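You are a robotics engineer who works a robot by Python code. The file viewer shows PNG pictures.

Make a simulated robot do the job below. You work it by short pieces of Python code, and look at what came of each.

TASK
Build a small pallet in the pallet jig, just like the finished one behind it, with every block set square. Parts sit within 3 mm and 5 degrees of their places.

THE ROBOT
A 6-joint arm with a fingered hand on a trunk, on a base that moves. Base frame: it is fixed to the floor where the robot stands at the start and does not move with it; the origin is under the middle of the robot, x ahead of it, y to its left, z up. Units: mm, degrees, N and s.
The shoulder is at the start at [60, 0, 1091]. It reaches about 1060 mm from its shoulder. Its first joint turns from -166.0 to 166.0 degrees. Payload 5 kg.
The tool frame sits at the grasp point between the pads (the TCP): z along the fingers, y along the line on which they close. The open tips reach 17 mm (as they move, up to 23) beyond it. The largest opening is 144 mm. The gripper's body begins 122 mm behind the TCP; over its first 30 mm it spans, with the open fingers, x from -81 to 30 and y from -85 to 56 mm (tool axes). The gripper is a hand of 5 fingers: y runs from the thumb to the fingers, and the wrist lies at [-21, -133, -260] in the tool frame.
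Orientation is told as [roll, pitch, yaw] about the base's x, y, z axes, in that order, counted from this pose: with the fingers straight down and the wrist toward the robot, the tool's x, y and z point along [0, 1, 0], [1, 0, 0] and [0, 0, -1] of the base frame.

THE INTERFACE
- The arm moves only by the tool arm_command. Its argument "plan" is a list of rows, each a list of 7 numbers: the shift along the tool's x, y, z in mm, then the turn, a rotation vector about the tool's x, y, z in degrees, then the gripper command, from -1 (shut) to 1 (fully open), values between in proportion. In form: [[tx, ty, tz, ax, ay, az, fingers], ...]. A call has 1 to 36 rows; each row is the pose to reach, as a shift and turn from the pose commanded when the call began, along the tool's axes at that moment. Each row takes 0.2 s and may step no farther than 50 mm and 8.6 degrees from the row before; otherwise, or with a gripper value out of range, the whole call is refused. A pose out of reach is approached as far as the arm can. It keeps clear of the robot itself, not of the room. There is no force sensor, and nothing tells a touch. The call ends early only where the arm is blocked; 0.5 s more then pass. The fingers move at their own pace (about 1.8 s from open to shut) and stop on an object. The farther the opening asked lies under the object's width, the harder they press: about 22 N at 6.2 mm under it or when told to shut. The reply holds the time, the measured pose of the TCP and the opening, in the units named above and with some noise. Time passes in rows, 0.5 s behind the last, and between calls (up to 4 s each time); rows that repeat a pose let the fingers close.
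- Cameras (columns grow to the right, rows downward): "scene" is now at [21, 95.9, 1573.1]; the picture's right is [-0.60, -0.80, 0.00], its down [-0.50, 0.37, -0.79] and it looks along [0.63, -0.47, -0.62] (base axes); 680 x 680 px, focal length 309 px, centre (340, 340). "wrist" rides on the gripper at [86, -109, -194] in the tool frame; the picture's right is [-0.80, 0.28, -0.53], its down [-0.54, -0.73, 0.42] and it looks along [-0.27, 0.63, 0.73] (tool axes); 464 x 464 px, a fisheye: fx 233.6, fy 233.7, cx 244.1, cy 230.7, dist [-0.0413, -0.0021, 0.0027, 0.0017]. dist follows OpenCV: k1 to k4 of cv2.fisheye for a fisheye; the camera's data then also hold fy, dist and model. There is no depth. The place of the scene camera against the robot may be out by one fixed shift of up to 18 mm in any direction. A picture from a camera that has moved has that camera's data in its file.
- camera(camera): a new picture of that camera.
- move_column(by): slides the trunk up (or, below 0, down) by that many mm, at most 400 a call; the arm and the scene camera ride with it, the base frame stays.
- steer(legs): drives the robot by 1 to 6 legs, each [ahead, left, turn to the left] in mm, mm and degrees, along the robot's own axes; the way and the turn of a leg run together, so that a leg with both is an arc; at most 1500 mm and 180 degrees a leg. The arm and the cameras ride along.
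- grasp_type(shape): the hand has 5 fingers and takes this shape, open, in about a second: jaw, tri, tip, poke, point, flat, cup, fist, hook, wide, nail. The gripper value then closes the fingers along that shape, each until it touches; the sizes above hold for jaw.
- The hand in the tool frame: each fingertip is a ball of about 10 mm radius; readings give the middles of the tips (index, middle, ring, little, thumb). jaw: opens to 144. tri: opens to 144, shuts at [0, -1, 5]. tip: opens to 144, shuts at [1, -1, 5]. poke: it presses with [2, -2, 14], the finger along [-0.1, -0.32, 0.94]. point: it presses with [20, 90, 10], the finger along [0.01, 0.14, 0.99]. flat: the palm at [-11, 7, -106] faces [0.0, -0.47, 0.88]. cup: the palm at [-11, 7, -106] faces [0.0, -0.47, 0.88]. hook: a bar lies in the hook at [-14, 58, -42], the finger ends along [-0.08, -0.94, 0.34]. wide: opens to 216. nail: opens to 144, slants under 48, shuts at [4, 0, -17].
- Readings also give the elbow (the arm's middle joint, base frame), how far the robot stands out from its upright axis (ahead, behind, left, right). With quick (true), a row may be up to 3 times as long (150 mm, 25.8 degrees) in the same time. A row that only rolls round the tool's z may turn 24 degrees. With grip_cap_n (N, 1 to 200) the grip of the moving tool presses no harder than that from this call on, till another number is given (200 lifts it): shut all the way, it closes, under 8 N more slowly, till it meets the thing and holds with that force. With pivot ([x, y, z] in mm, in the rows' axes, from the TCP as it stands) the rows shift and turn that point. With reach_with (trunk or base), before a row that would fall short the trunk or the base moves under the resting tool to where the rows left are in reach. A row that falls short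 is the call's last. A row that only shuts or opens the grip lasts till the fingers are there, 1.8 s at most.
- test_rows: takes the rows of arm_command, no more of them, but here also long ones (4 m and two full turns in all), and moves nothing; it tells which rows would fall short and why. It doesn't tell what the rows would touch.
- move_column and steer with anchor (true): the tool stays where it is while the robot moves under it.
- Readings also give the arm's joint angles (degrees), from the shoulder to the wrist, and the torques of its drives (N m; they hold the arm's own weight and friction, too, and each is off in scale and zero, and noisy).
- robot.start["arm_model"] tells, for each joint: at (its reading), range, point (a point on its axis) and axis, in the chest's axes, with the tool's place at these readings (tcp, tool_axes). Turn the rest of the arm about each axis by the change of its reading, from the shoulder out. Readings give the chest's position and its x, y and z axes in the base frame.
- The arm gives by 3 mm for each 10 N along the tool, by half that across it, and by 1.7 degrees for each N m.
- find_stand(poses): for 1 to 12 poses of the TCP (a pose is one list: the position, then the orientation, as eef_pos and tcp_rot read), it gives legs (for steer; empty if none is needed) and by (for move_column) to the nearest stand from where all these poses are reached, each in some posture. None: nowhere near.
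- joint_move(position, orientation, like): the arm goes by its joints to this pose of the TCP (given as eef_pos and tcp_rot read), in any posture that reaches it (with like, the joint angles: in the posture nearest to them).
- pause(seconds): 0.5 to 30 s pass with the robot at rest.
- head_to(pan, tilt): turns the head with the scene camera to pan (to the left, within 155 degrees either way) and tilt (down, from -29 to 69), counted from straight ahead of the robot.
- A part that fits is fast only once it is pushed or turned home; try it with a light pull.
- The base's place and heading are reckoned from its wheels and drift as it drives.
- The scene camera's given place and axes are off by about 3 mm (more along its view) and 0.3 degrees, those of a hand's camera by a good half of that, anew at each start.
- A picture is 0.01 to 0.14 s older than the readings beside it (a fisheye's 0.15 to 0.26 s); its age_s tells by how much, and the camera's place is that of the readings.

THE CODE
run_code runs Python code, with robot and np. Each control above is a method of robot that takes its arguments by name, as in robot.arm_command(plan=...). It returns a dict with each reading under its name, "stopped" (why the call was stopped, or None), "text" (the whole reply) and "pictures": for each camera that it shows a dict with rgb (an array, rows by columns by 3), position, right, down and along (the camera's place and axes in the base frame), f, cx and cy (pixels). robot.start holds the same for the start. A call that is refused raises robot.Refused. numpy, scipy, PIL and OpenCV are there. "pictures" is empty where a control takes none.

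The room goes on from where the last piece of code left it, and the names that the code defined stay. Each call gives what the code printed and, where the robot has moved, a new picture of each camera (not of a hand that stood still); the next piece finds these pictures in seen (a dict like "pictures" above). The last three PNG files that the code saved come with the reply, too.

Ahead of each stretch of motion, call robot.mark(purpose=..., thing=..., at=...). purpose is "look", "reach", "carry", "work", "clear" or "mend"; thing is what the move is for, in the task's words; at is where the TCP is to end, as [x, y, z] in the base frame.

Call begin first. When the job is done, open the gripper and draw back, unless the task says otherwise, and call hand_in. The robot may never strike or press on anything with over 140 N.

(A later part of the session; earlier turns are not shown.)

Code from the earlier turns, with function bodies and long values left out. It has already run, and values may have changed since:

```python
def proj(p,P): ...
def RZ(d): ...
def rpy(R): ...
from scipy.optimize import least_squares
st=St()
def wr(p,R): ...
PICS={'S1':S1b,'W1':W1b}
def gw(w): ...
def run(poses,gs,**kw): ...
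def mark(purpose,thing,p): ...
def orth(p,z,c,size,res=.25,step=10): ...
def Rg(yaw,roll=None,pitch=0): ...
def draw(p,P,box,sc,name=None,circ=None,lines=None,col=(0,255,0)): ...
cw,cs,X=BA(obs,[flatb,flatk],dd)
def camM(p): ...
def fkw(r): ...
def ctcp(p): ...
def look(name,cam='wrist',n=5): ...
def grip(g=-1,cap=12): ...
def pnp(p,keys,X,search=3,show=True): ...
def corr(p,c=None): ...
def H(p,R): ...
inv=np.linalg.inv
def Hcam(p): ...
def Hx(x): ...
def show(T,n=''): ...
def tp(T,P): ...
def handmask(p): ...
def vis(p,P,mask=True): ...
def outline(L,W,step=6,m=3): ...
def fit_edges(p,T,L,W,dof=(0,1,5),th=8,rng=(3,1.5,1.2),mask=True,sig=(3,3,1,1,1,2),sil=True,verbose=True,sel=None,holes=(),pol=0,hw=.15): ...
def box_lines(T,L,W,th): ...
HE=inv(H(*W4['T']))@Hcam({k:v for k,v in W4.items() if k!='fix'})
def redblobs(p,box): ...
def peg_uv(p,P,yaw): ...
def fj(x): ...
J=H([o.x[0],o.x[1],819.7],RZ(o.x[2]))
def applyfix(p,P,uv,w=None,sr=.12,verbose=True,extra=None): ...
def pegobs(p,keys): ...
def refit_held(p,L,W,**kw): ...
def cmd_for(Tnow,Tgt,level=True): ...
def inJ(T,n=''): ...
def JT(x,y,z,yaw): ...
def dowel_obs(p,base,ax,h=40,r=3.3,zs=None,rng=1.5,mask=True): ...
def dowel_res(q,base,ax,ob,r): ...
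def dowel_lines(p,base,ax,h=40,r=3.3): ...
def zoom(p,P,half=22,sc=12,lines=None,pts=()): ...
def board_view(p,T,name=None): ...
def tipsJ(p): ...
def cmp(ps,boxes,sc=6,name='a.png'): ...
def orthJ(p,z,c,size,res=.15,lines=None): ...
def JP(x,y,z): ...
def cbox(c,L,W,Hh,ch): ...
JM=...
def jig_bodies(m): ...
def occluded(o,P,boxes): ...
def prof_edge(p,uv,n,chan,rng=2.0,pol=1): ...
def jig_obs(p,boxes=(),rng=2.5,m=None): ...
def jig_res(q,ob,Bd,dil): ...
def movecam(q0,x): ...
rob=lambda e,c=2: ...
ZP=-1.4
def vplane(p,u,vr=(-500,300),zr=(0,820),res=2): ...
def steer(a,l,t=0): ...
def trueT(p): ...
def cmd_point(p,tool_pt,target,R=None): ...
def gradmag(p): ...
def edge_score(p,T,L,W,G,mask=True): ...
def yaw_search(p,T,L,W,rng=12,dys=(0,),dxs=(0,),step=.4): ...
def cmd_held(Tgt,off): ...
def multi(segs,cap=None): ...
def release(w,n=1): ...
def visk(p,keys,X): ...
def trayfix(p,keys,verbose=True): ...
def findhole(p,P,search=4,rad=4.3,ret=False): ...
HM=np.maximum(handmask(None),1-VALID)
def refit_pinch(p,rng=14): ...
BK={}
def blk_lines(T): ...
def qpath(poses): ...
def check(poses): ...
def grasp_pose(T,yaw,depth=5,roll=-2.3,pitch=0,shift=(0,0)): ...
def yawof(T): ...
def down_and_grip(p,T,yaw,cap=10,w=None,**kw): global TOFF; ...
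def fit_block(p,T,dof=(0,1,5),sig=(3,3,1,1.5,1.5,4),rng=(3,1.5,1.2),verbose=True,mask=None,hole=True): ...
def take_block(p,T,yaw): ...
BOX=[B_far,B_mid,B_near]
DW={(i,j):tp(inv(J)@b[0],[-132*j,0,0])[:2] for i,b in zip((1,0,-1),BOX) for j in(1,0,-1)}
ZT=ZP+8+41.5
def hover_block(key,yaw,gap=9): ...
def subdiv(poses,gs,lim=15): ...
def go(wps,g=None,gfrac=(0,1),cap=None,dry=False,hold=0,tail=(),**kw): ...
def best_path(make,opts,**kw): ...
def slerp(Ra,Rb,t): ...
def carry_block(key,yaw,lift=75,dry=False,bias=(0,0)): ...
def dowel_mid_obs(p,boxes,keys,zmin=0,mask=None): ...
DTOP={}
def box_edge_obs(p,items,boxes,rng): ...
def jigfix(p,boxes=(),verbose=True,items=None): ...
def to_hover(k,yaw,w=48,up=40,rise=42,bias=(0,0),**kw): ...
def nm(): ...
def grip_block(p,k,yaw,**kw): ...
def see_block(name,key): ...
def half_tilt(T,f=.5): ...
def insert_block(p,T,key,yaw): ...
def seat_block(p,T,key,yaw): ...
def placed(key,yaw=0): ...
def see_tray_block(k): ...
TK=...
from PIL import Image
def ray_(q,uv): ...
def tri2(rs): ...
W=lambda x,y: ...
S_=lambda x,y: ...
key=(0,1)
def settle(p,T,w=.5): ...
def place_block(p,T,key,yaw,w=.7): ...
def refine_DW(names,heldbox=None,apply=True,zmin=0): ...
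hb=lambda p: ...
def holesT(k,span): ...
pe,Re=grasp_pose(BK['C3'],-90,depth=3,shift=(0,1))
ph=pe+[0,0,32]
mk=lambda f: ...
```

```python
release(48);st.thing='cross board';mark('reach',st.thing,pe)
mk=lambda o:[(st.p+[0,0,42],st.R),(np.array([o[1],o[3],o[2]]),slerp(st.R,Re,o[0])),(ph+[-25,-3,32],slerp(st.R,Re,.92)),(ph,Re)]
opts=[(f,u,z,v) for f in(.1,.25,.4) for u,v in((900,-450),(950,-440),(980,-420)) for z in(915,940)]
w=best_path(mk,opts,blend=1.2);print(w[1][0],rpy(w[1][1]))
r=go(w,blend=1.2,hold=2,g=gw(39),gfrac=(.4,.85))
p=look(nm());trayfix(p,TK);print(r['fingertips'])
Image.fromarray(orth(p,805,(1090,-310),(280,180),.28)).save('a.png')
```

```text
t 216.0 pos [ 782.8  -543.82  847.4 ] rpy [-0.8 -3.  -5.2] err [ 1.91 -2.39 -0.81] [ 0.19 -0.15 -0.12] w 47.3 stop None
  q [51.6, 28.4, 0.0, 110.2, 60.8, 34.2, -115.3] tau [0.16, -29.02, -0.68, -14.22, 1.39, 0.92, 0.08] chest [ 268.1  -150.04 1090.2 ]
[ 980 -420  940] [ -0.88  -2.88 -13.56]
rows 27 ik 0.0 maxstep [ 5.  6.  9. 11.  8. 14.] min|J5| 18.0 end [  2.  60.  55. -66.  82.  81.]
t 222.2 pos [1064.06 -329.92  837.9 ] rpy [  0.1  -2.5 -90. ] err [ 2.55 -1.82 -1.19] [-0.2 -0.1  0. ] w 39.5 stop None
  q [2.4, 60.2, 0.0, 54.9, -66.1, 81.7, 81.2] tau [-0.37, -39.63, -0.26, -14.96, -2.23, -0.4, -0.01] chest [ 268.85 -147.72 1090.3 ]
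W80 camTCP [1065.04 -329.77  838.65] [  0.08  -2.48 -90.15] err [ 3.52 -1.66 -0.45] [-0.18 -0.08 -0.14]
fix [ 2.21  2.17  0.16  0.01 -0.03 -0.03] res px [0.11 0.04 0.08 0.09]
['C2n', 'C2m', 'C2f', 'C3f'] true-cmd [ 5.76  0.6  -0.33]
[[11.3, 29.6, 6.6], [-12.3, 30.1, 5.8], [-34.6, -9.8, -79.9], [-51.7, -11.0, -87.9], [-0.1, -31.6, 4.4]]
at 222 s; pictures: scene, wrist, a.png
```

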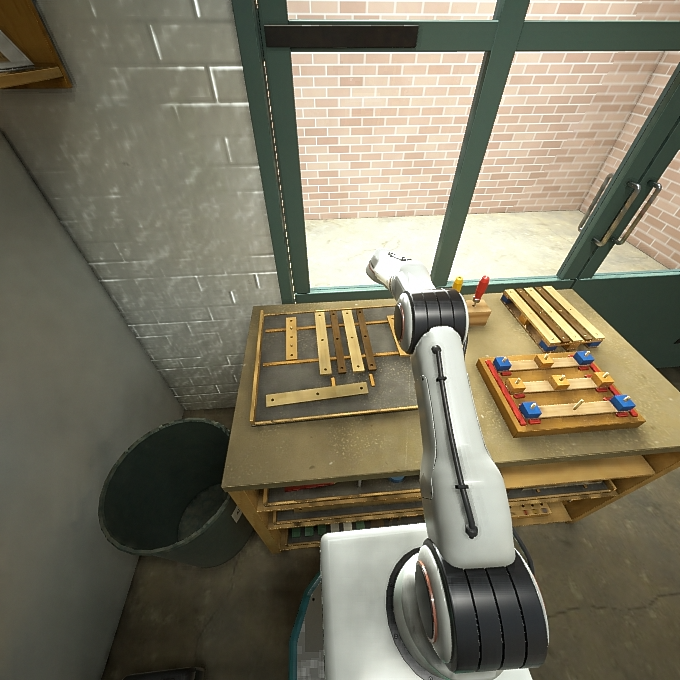

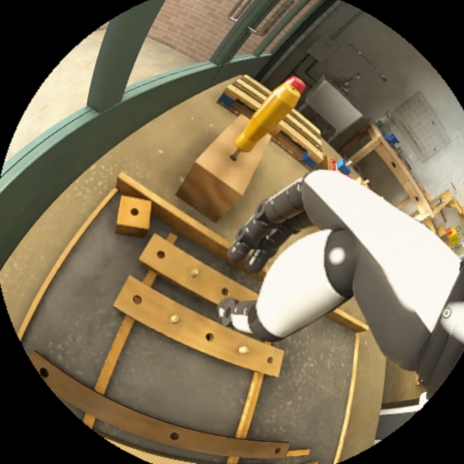

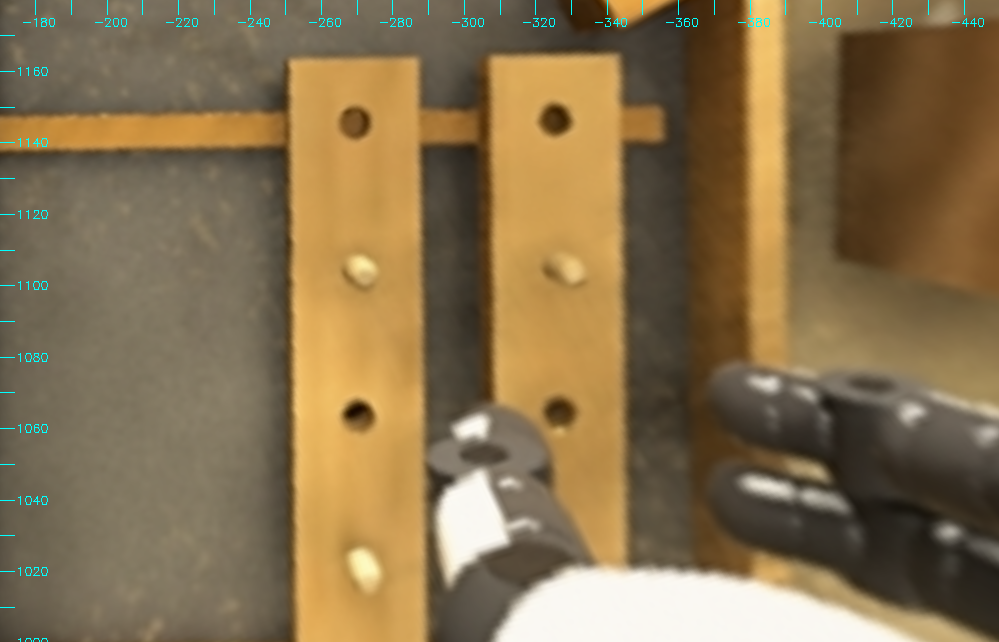

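```python
BK['p5']=fit_block(p,BK['p5'],mask=HM);show(BK['p5'],'p5');Pp5=p
off=trueT(p)[:3,3]-p['cmd'][0];off=.6*off+.4*np.array([4,-.3,0.])
Re=Rg(-89.3,-2.3);pe=np.array([1064.5,-298.9,802.])-Re@np.array([0,-30.,4.5])-off-[0,0,.8]
ps=[(np.r_[pe[:2],pe[2]+z],Re) for z in(26,17,10,6,3,0,0)]
assert check(ps);g0=gw(35.5)
r=run(ps+[ps[-1]],[g0]*len(ps)+[-1],grip_cap_n=12);print(r['fingertips'])
for s_ in 'nmf':TK.remove('C3'+s_)
q=look(nm());trayfix(q,TK+['p5'])
Image.fromarray(orth(q,805,(1070,-310),(240,180),.25)).save('a.png')
```

```text
block fit [-0.38  0.3   0.    0.    0.    0.28] n 56 med 0.14 hole [ 0.03 -0.07]
p5 [1195.8  -346.66  813.  ] rpy [ 0.    0.   27.14]
rows 7 ik 0.0 maxstep [0. 1. 2. 0. 2. 1.] min|J5| 78.0 end [  3.  62.  57. -66.  78.  84.]
t 224.7 pos [1063.89 -332.8   817.1 ] rpy [  0.2  -3.3 -89.6] err [ 4.08 -3.86 10.  ] [-1.   -0.21 -0.29] w 26.2 stop None
  q [2.2, 62.2, 0.0, 54.9, -66.9, 79.8, 83.5] tau [1.29, -29.32, -0.38, -9.45, -0.44, -0.29, 0.0] chest [ 267.92 -148.43 1090.5 ]
[[12.0, 21.8, 6.1], [-12.6, 21.4, 3.4], [-35.0, -10.7, -83.7], [-51.2, -11.2, -92.6], [-0.6, -26.5, 3.8]]
W81 camTCP [1065.36 -331.08  817.26] [  0.21  -3.31 -89.7 ] err [ 5.55 -2.15 10.16] [-1.01 -0.22 -0.39]
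fix [ 2.03  1.85 -0.81  0.01 -0.04  0.02] res px [0.2  0.52 0.22 0.63]
['C2n', 'C2m', 'C2f', 'p5'] true-cmd [ 7.76 -0.3   9.28]
at 225 s; pictures: scene, wrist, a.png
```

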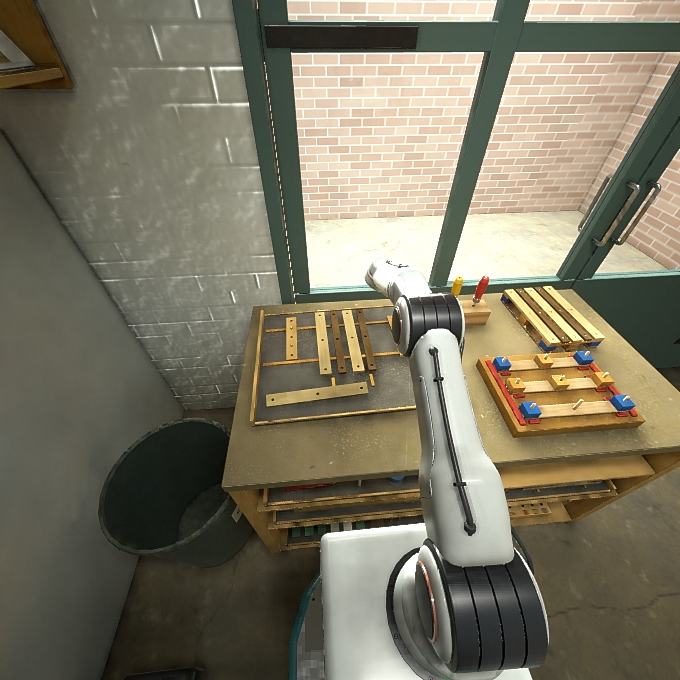

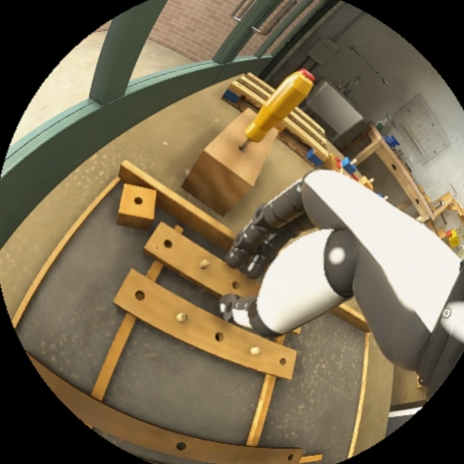

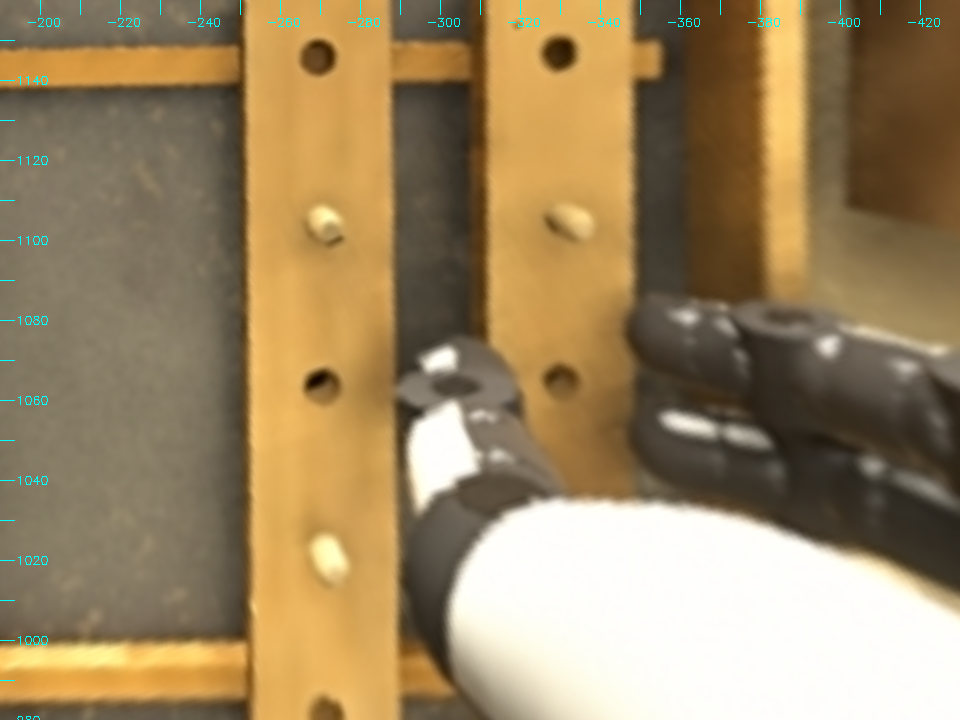

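```python
mark('mend','cross board',np.array([1064.5,-324,807.]))
u0=st.p[0];seq=[(-329.5,817,39),(-329.8,818,39),(-329.8,815,39),(-326,814.3,42.5),(-320.6,814,42.5),(-320.6,814,42.5),(-324.2,812,42.5),(-324.2,809,42.5),(-324.2,806.8,42.5),(-324.2,806.8,42.5),(-324.2,806.8,42.5)]
r=run([(np.array([u0,v,z]),st.R) for v,z,w in seq],[gw(w) for v,z,w in seq]);print(r['fingertips'])
for s_ in 'nmf':TK.remove('C2'+s_)
q=look(nm());X['p5']=BK['p5'][:3,3].copy();trayfix(q,TK+['p5']);print(tp(trueT(q),np.array(r['fingertips'])[[0,1,4]]))
Image.fromarray(orth(q,805,(1070,-310),(240,180),.25)).save('a.png')
```

```text
t 227.1 pos [1063.02 -324.07  816.1 ] rpy [  0.   -3.7 -90.1] err [3.21 0.13 9.3 ] [-1.4  -0.01 -0.8 ] w 41.5 stop None
  q [1.5, 62.4, 0.0, 54.9, -67.5, 80.8, 84.1] tau [6.19, -28.02, -0.06, -9.98, -2.04, -0.82, 0.14] chest [ 267.35 -147.24 1091.7 ]
[[12.1, 31.0, 6.7], [-13.1, 30.3, 5.3], [-35.9, -10.3, -78.0], [-51.3, -12.4, -88.5], [-0.3, -33.6, 4.8]]
W82 camTCP [1064.74 -323.33  814.95] [  0.12  -3.77 -89.96] err [4.93 0.87 8.15] [-1.47 -0.13 -0.66]
fix [ 1.41  0.39  0.04  0.   -0.01  0.01] res px [0.02]
['p5'] true-cmd [6.37 1.27 8.18]
[[1078.32 -354.29  810.36]
 [1053.12 -353.52  811.65]
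 [1065.87 -289.72  807.98]]
at 227 s; pictures: scene, wrist, a.png
```

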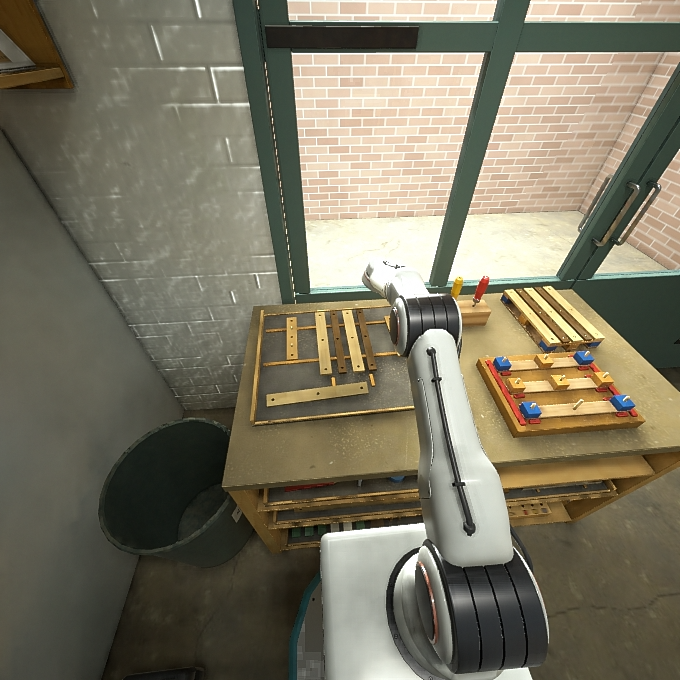

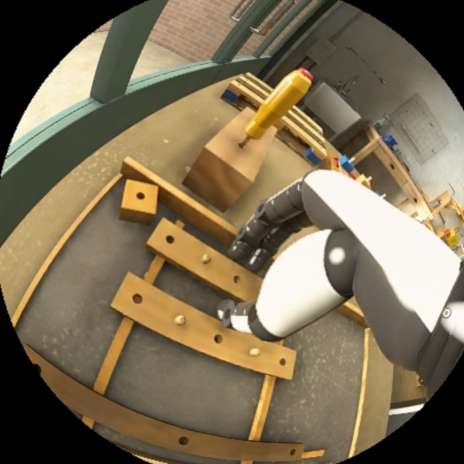

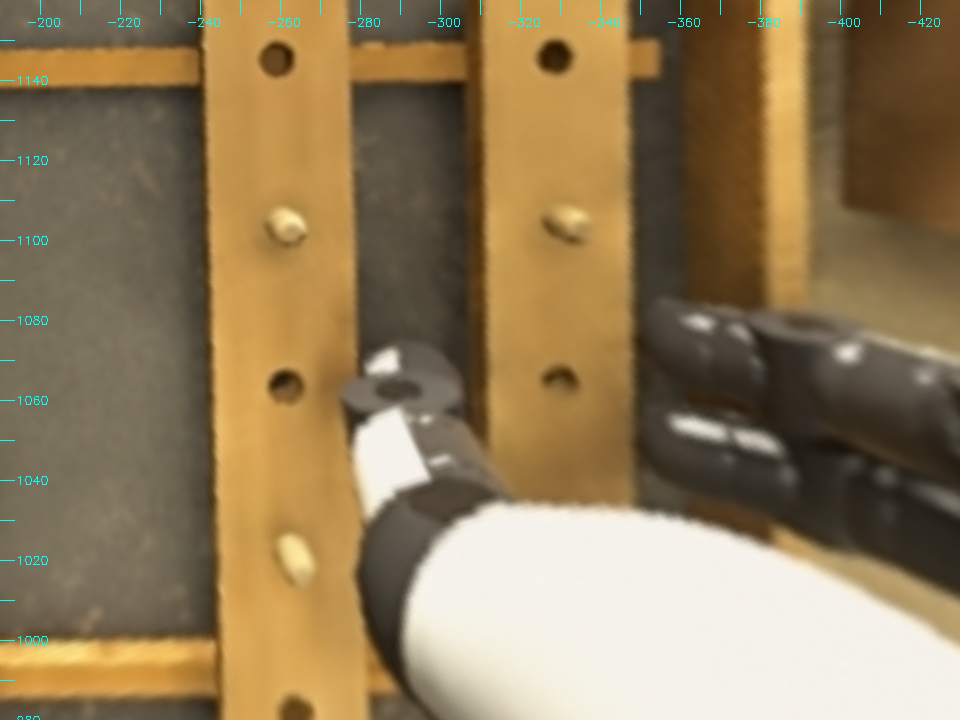

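```python
seq=[(-324.5,815),(-327,818.5),(-330.5,818.5),(-330.3,816),(-330,813),(-330,811),(-330,811),(-330,811)]
r=run([(np.array([u0-1,v,z]),st.R) for v,z in seq],[st.g]*len(seq));print(r['fingertips'])
q=look(nm());trayfix(q,TK+['p5']);print(tp(trueT(q),np.array(r['fingertips'])[[0,1,4]]))
Image.fromarray(orth(q,805,(1070,-310),(240,180),.25)).save('a.png');draw(q,[],(190,200,310,340),7,'b.png');
```

```text
t 228.9 pos [1061.06 -328.64  820.4 ] rpy [  0.1  -3.5 -89.6] err [2.25 1.36 9.4 ] [-1.2  -0.11 -0.29] w 41.3 stop None
  q [1.9, 61.6, 0.0, 55.5, -67.1, 80.1, 83.6] tau [7.73, -26.38, -0.47, -8.78, -2.08, -0.25, 0.12] chest [ 267.42 -147.12 1091.7 ]
[[12.1, 31.0, 6.7], [-13.0, 31.1, 4.5], [-35.9, -10.3, -78.0], [-51.3, -12.4, -88.5], [-0.3, -33.6, 4.8]]
W83 camTCP [1064.11 -328.17  821.19] [  0.2   -3.51 -89.58] err [ 5.3   1.83 10.19] [-1.21 -0.21 -0.27]
fix [ 1.91  1.69 -0.74  0.01 -0.01  0.01] res px [0.03]
['p5'] true-cmd [7.26 3.53 9.41]
[[1078.43 -357.72  815.66]
 [1053.32 -357.89  817.77]
 [1065.54 -293.23  813.57]]
at 229 s; pictures: scene, wrist, a.png, b.png
```

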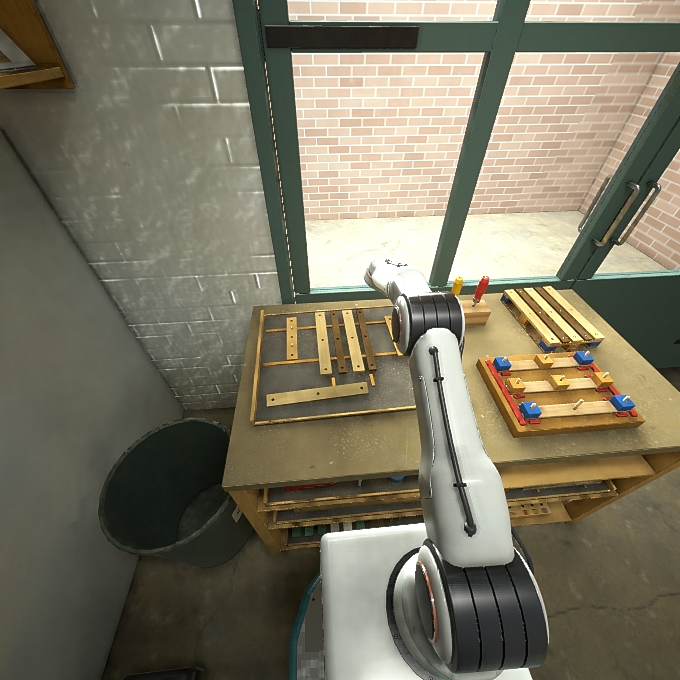

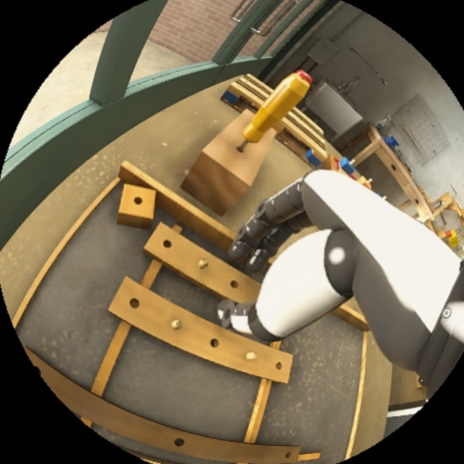

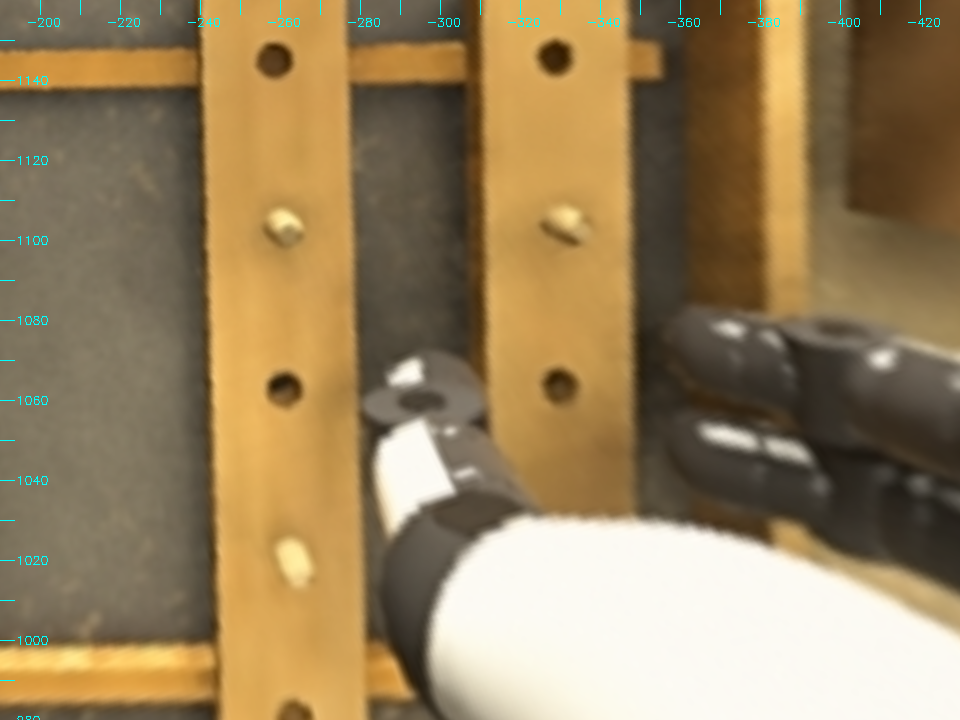

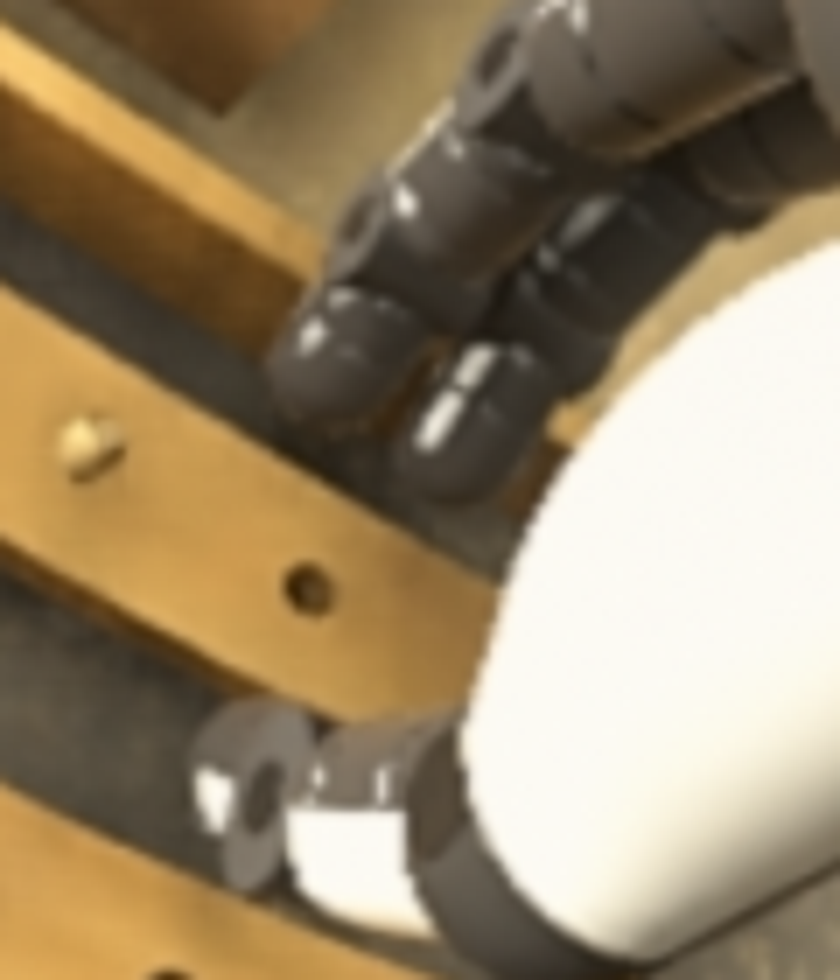

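```python
seq=[(-326.5,817.5),(-322,815.5),(-317,813.5),(-312,812.5),(-308.5,812.5),(-308.5,812.5),(-312,812),(-314.5,811.5),(-314.5,811.5),(-314.5,811.5)]
r=run([(np.array([u0,v,z]),st.R) for v,z in seq],[st.g]*len(seq));print(r['fingertips'])
q=look(nm());trayfix(q,TK+['p5']);print(tp(trueT(q),np.array(r['fingertips'])[[0,1,4]]))
Image.fromarray(orth(q,805,(1070,-300),(240,180),.25)).save('a.png')
```

```text
t 231.4 pos [1062.86 -319.42  817.  ] rpy [  0.1  -2.8 -89.4] err [ 3.05 -4.92  5.5 ] [-0.5  -0.11 -0.1 ] w 41.3 stop None
  q [1.3, 61.5, 0.0, 55.8, -66.4, 80.0, 83.8] tau [-2.16, -33.6, 0.09, -12.07, -0.36, -0.05, -0.01] chest [ 268.75 -147.02 1090.2 ]
[[12.6, 32.3, 6.1], [-14.2, 29.9, 5.1], [-35.9, -10.3, -78.0], [-51.3, -12.4, -88.5], [-0.3, -33.6, 4.8]]
W84 camTCP [1064.3  -317.31  816.97] [  0.17  -2.81 -89.44] err [ 4.49 -2.81  5.47] [-0.51 -0.17 -0.14]
fix [ 2.34  0.92 -0.14  0.01 -0.01  0.01] res px [0.03]
['p5'] true-cmd [ 6.88 -1.89  5.32]
[[1079.63 -348.82  812.35]
 [1052.8  -346.64  813.15]
 [1066.07 -283.07  810.38]]
at 232 s; pictures: scene, wrist, a.png
```

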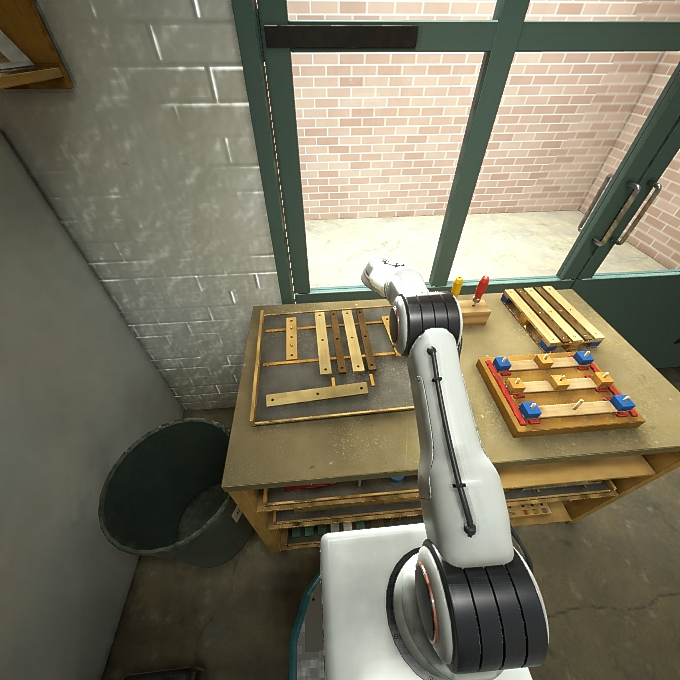

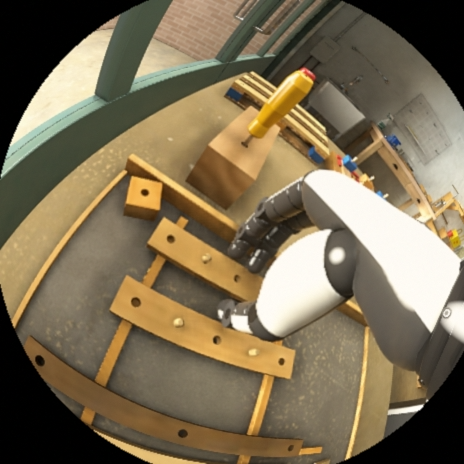

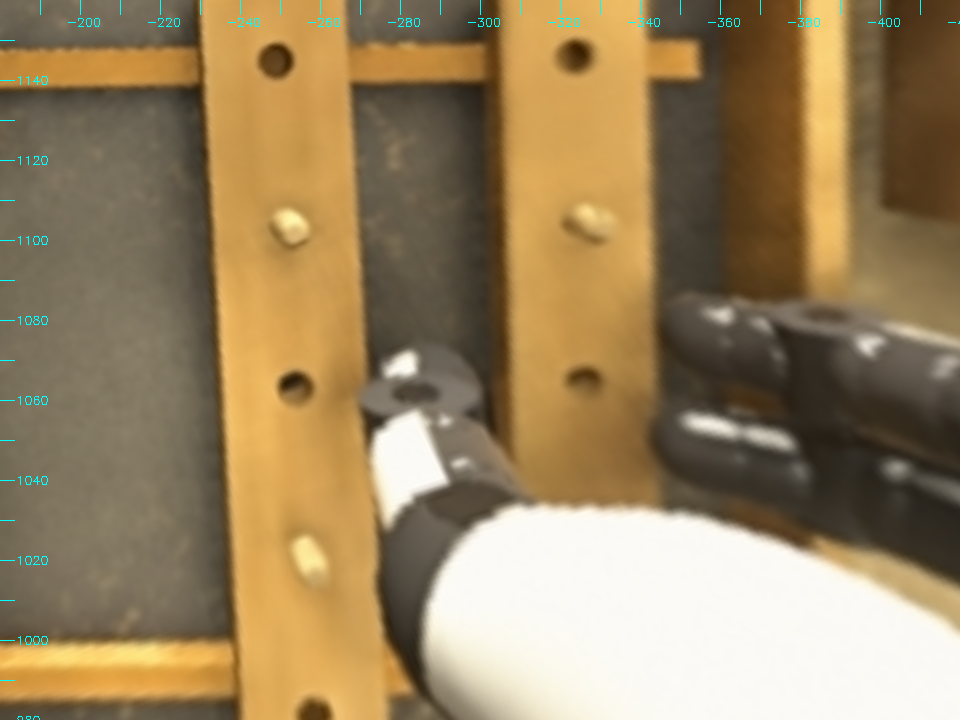

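```python
seq=[(-316,818),(-319.5,819),(-321.5,817.5),(-321.5,815.3),(-321.5,815.3),(-321.5,815.3)]
r=run([(np.array([u0,v,z]),st.R) for v,z in seq],[st.g]*len(seq));print(r['fingertips'])
q=look(nm());trayfix(q,TK+['p5']);print(tp(trueT(q),np.array(r['fingertips'])[[0,1,4]]))
Image.fromarray(orth(q,805,(1070,-300),(240,180),.25)).save('a.png')
```

```text
t 233.3 pos [1062.91 -324.42  818.3 ] rpy [  0.1  -2.3 -89.4] err [ 3.1  -2.92  3.  ] [ 0.  -0.1 -0.1] w 41.0 stop None
  q [1.9, 61.3, 0.0, 55.8, -66.0, 79.6, 83.3] tau [1.02, -36.78, -0.34, -14.3, -2.26, -0.04, 0.03] chest [ 269.07 -146.72 1090.3 ]
[[11.9, 32.0, 5.8], [-14.2, 29.9, 5.1], [-35.9, -10.3, -78.0], [-51.3, -12.4, -88.5], [-0.3, -33.6, 4.8]]
W85 camTCP [1063.8  -322.47  818.28] [  0.07  -2.44 -89.41] err [ 3.99 -0.97  2.98] [-0.14 -0.07 -0.1 ]
fix [ 2.25  0.29  0.33  0.   -0.01  0.01] res px [0.02]
['p5'] true-cmd [ 6.3  -0.67  3.28]
[[1078.36 -354.26  814.17]
 [1052.23 -352.4   814.74]
 [1065.46 -288.81  812.35]]
at 233 s; pictures: scene, wrist, a.png
```

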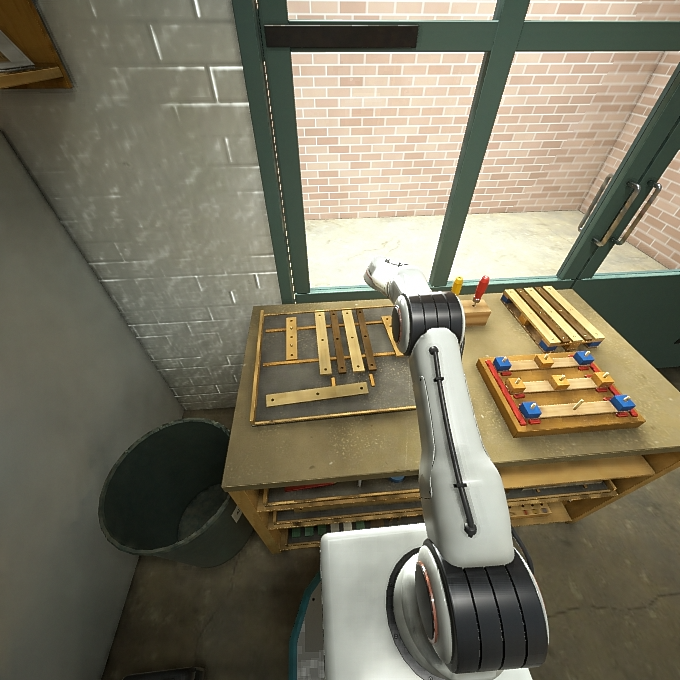

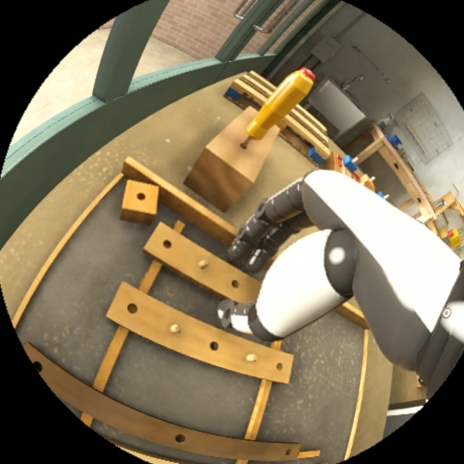

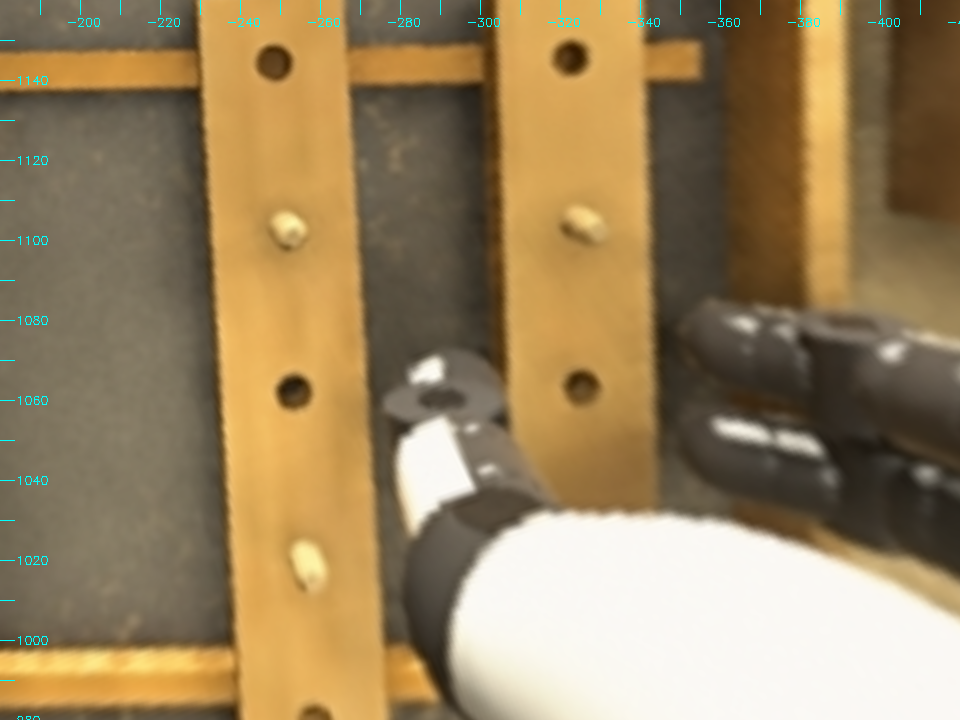

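```python
R1=Rg(-89.3,2.5);R2=Rg(-89.3,0)
seq=[(-320.7,814.3,R2),(-320,813.4,R1),(-319,813.4,R1),(-315,813.6,R1),(-310,814,R1),(-305,814.2,R1),(-305,814.2,R1),(-309,813.5,R1),(-312,812.5,R2),(-312,812.5,R2),(-312,812.5,R2)]
r=run([(np.array([u0,v,z]),R) for v,z,R in seq],[st.g]*len(seq));print(r['fingertips'])
q=look(nm());trayfix(q,TK+['p5']);print(tp(trueT(q),np.array(r['fingertips'])[[0,1,4]]))
Image.fromarray(orth(q,805,(1070,-300),(240,180),.25)).save('a.png')
```

```text
t 235.7 pos [1062.35 -313.62  812.6 ] rpy [  0.1  -0.1 -89.5] err [ 2.54 -1.62  0.1 ] [-0.1 -0.1 -0.2] w 40.7 stop None
  q [1.9, 61.0, 0.0, 56.3, -63.3, 78.6, 82.8] tau [0.86, -37.81, -0.26, -14.25, -2.12, -0.3, 0.09] chest [ 269.17 -146.69 1090.3 ]
[[11.9, 32.0, 5.8], [-12.0, 30.3, 4.9], [-35.9, -10.3, -78.0], [-51.3, -12.4, -88.5], [-0.3, -33.6, 4.8]]
W86 camTCP [1063.19 -312.19  814.02] [  0.15  -0.08 -89.3 ] err [ 3.38 -0.19  1.52] [-0.07 -0.15 -0.  ]
fix [ 1.64  0.39  0.12  0.   -0.01  0.01] res px [0.02]
['p5'] true-cmd [5.06 0.22 1.63]
[[1077.18 -343.64  808.4 ]
 [1053.26 -342.23  809.24]
 [1064.18 -278.2   809.28]]
at 236 s; pictures: scene, wrist, a.png
```

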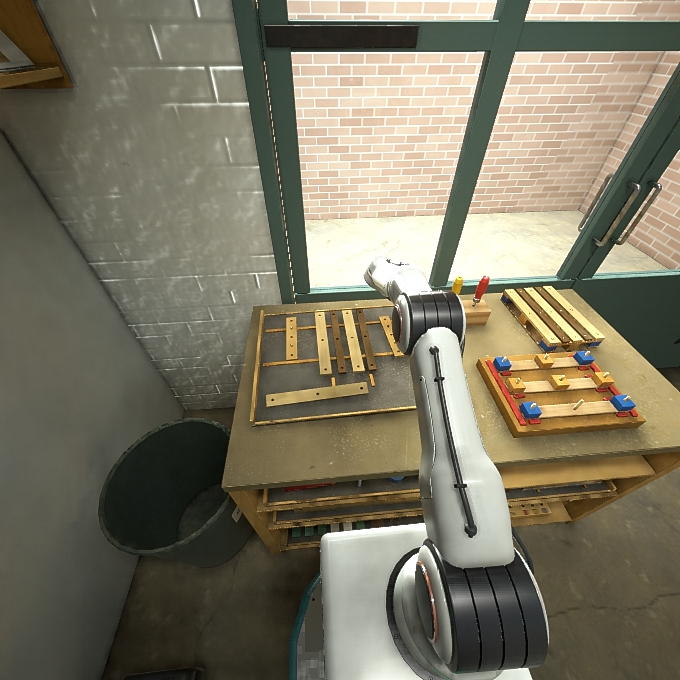

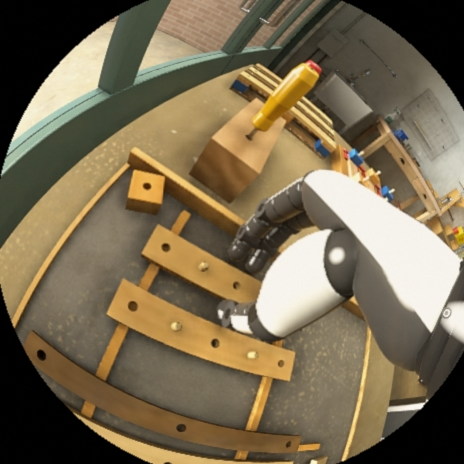

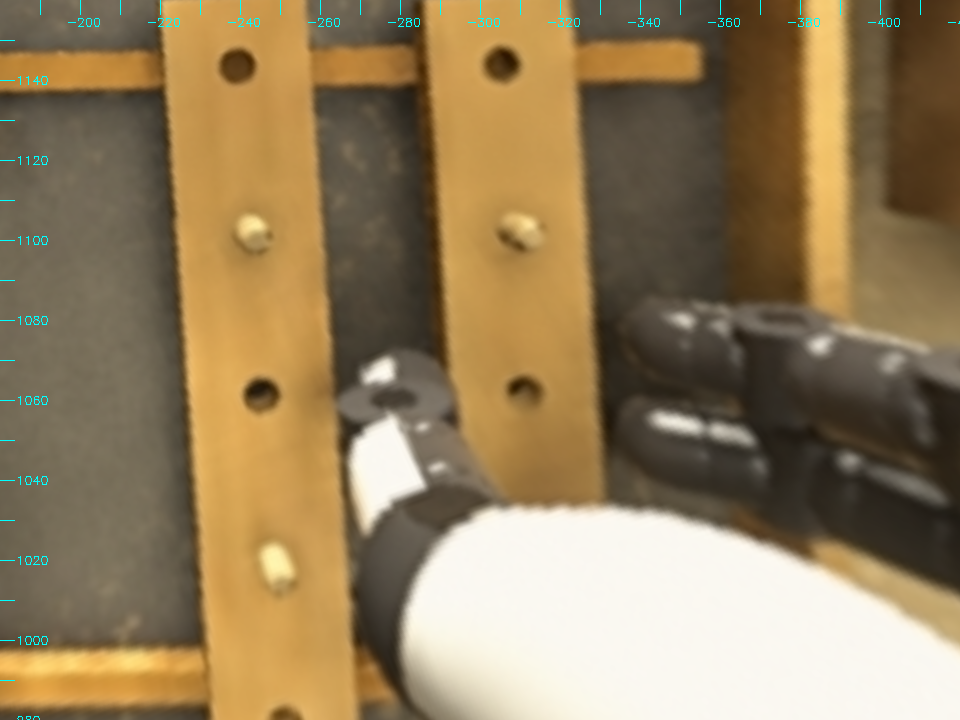

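```python
a,_,_=findhole(q,np.array([1144,-305.3,805]),4,ret=True);b,_,_=findhole(q,np.array([1062.3,-311,805]),4,ret=True);y=np.degrees(np.arctan2(*(a-b)[[1,0]]));print(a,b,y)
BK['C3']=H(b,RZ(y))
for s_,P in zip('nmf',([980,-251.3,805],[1061.3,-245.2,805],[1143.5,-239.3,805])):X['C2'+s_]=findhole(q,np.array(P),4,ret=True)[0]
print([X['C2'+s_] for s_ in'nmf']);TK+=['C2n','C2m','C2f']
Re=Rg(y-90,-.8);mark('reach','cross board',np.array([1062.5,-311.5,807.]))
ps=[(np.array([u0-1.5,-312,z]),slerp(st.R,Re,f)) for z,f in((809.5,.6),(806.5,1),(805.3,1),(805.3,1))]
r=run(ps+[ps[-1]],[st.g]*len(ps)+[-1],grip_cap_n=14);print(r['fingertips'])
q=look(nm());trayfix(q,TK+['p5']);print(tp(trueT(q),np.array(r['fingertips'])[[0,1,4]]))
Image.fromarray(orth(q,805,(1070,-300),(240,180),.25)).save('a.png')
```

```text
[1144.   -305.46  805.  ] [1062.32 -311.24  805.  ] 4.048859964035874
[array([ 979.1 , -251.34,  805.  ]), array([1061.46, -245.41,  805.  ]), array([1143.56, -239.27,  805.  ])]
t 237.4 pos [1060.   -316.21  809.2 ] rpy [  0.   -0.5 -86.3] err [ 1.69 -4.21  3.9 ] [ 0.3   0.02 -0.35] w 30.8 stop None
  q [2.0, 59.9, 0.0, 59.4, -63.5, 74.7, 83.6] tau [1.36, -36.76, 0.05, -13.47, -2.23, -0.27, 0.13] chest [ 268.98 -146.75 1090.2 ]
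[[11.6, 24.2, 6.1], [-11.6, 23.9, 5.5], [-34.8, -10.0, -79.1], [-51.3, -12.3, -89.5], [0.2, -28.3, 4.1]]
W87 camTCP [1061.58 -314.08  807.15] [  0.14  -0.51 -86.37] err [ 3.27 -2.08  1.85] [ 0.3  -0.12 -0.42]
fix [ 1.88  1.19  0.93  0.   -0.01  0.07] res px [0.19 0.05 0.12 0.06]
['C2n', 'C2m', 'C2f', 'p5'] true-cmd [ 5.31 -0.98  2.79]
[[1076.78 -336.43  802.23]
 [1053.61 -337.63  802.77]
 [1062.01 -284.76  803.74]]
at 237 s; pictures: scene, wrist, a.png
```

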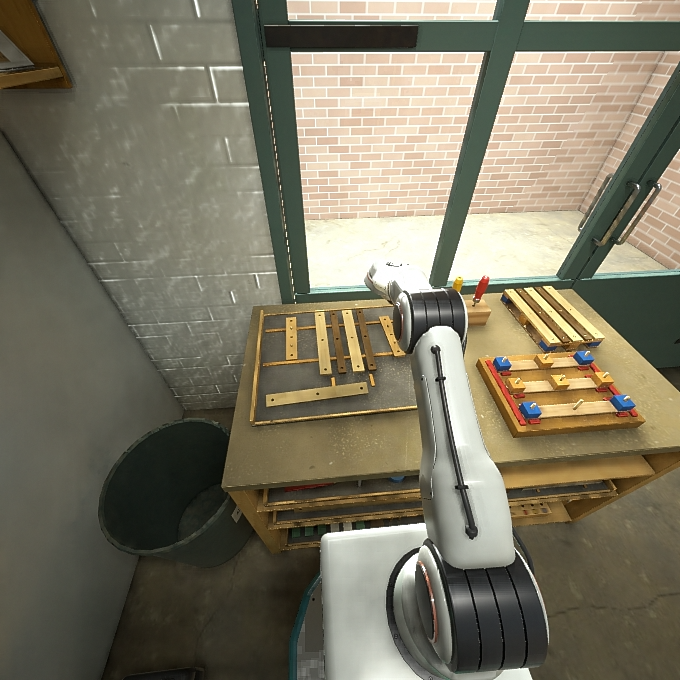

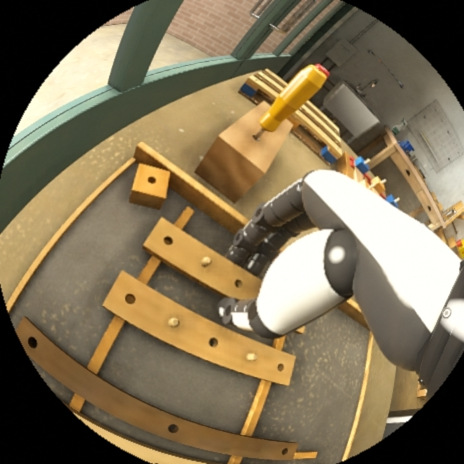

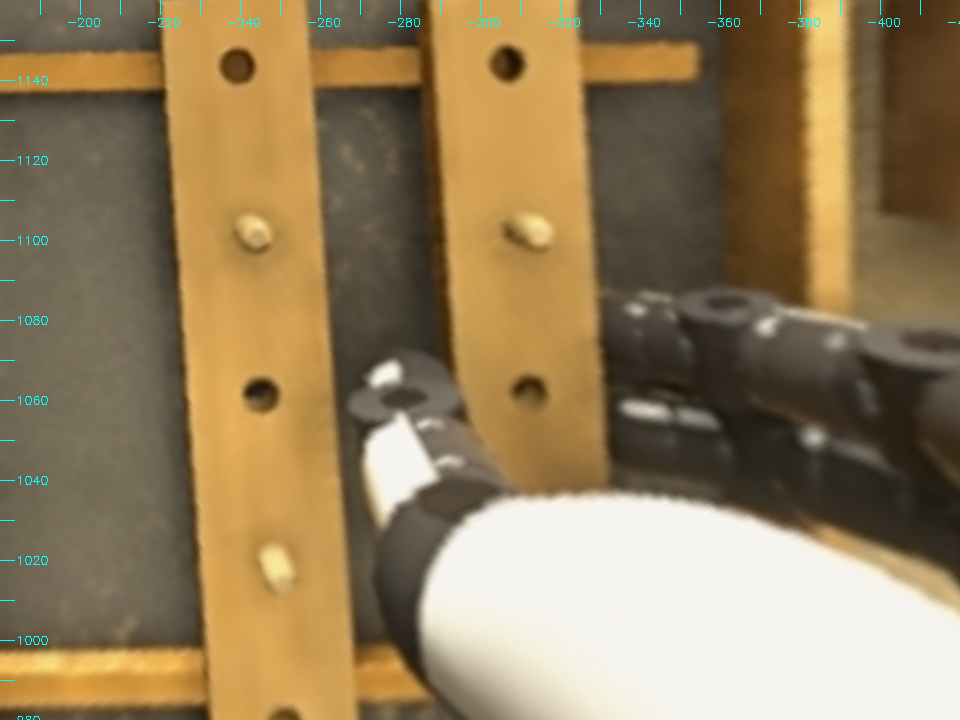

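```python
CH=[[82,0,0],[0,0,0]]
T=fit_edges(q,BK['C3'],200,36,dof=(0,1,5),holes=CH,sil=False);show(T,'C3');st.held=inv(Hcam(q))@T;st.held0=st.held.copy();show(HE@st.held,'in tool')
ZC=ZP+8+23.5+8
def line_pose(P,along):
    """middle and yaw (jig frame) of a row of dowels"""
    P=np.array(P);c=P.mean(0);d=P[-1]-P[0];return c,np.degrees(np.arctan2(d[1],d[0]))
def crossT(j,z):
    c,y=line_pose([DW[(i,j)] for i in(-1,0,1)],0);return JT(*c,z,y)
for j in(-1,0,1):inJ(crossT(j,ZC),j)
jc=-1;pe,Re=cmd_held(crossT(jc,ZT+8+10),-np.array([.5,0,-1.]));print(pe,rpy(Re))
mk=lambda o:[(st.p+[0,0,16],st.R),(st.p+[-25,0,65],st.R),(np.array([o[0],-400,915.]),slerp(st.R,Re,.4)),(np.array([o[1],-640,918.]),Re),(pe+[0,22,16],Re),(pe,Re)]
w=best_path(mk,[(a,b) for a in(860,900) for b in(790,820)],blend=1.2);ps=go(w,blend=1.2,hold=3,dry=True);print(np.array([x[0] for x in ps]).round(0))
```

```text
fit [-0.05 -1.02  0.    0.    0.   -0.21] n 36 med 0.17 holes [-0.07  0.06 -0.14  0.03]
C3 [1062.35 -312.26  805.  ] rpy [0.   0.   3.84]
in tool [-1.23 -0.83  3.08] rpy [-179.49   -0.15   -0.13]
-1 [   0.09 -131.95   38.1 ] rpy [ 0.    0.   -0.25]
0 [ 0.16  0.05 38.1 ] rpy [ 0.    0.   -0.25]
1 [  0.24 132.05  38.1 ] rpy [ 0.    0.   -0.25]
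[ 779.61 -807.    889.89] [  0.15  -0.51 -91.28]
rows 21 ik 0.0 maxstep [4. 7. 8. 2. 3. 5.] min|J5| 47.0 end [ 50.  49.  67. -50.  47.  53.]
[[1055. -312.  819.]
 [1044. -312.  847.]
 [1017. -323.  875.]
 [ 985. -344.  887.]
 [ 952. -366.  898.]
 [ 920. -388.  908.]
 [ 895. -418.  915.]
 [ 881. -457.  916.]
 [ 868. -495.  916.]
 [ 855. -534.  917.]
 [ 843. -572.  917.]
 [ 830. -611.  918.]
 [ 818. -649.  917.]
 [ 807. -688.  914.]
 [ 796. -727.  911.]
 [ 785. -766.  907.]
 [ 780. -795.  897.]
 [ 780. -807.  890.]
 [ 780. -807.  890.]
 [ 780. -807.  890.]
 [ 780. -807.  890.]]
at 237 s; pictures: none, as the robot has not moved
```

```python
mark('carry','cross board',pe-[0,0,28]);r=go(w,blend=1.2,hold=3)
def see_board(L,W,holes,targets,zt,name=None,extra=()):
    p=look(name or nm());T=fit_edges(p,Hcam(p)@st.held0,L,W,dof=range(6),sig=(1.5,1.5,.6,1.5,.7,1.),holes=holes);st.held=inv(Hcam(p))@T
    jigfix(p,BOX+[(T,L,W,8)],items=BOX);T=Hcam(p)@st.held;inJ(T,'board');st.pic=p;st.T=T
    st.err=np.array([tp(inv(J)@T,[x,0,-8])-[*t,zt] for x,t in targets]);print('bottom holes - dowel tips\n',st.err.round(1),p['r']['fingertips'])
    Ls=box_lines(T,L,W,8)[:1]+sum([dowel_lines(p,tp(J,[*DW[k],ZP+8]),np.array([0,0,1.]),41,3.6) for k in DW],[])
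    draw(p,[],(70,140,400,440),3,'a.png',lines=Ls);return p,T
ctg=lambda j:[(82*i,DW[(i,j)]) for i in(-1,0,1)]
p,T=see_board(200,36,CH,ctg(jc),ZT)
```

```text
rows 21 ik 0.0 maxstep [4. 7. 8. 2. 3. 5.] min|J5| 47.0 end [ 50.  49.  67. -50.  47.  53.]
t 242.4 pos [ 779.18 -807.46  886.6 ] rpy [  0.1  -0.3 -91.1] err [-0.43 -0.46 -3.29] [0.21 0.05 0.18] w 29.3 stop None
  q [49.7, 49.0, 0.0, 67.2, -49.7, 46.8, 52.7] tau [-0.28, -39.32, -0.61, -17.14, -1.44, -1.29, 0.18] chest [ 267.54 -149.59 1089.8 ]
W88 camTCP [ 778.74 -806.3   887.6 ] [  0.08  -0.27 -91.11] err [-0.86  0.7  -2.29] [0.23 0.06 0.16]
fit [ 0.3  -1.14  0.29 -1.75 -0.81 -0.39] n 36 med 0.12 holes [-0.32  0.08  0.03  0.44]
jigfix [ 2.26 -0.26 -2.03  0.02  0.04 -0.07] [(17, 0.29), (15, 0.11), (144, 0.46)] sd [0.32 0.35 0.33] true-cmd [ 1.13  0.62 -4.28]
board [   1.   -132.45   63.11] rpy [-1.5  -0.71 -0.54]
bottom holes - dowel tips
 [[ 1.4 -0.6  6. ]
 [ 1.1 -0.2  7. ]
 [ 0.5 -1.4  8. ]] [[11.6, 24.2, 6.1], [-12.7, 24.7, 5.1], [-35.1, -5.8, -92.9], [-51.5, -8.5, -100.4], [0.4, -27.6, 3.6]]
at 242 s; pictures: scene, wrist, a.png
```

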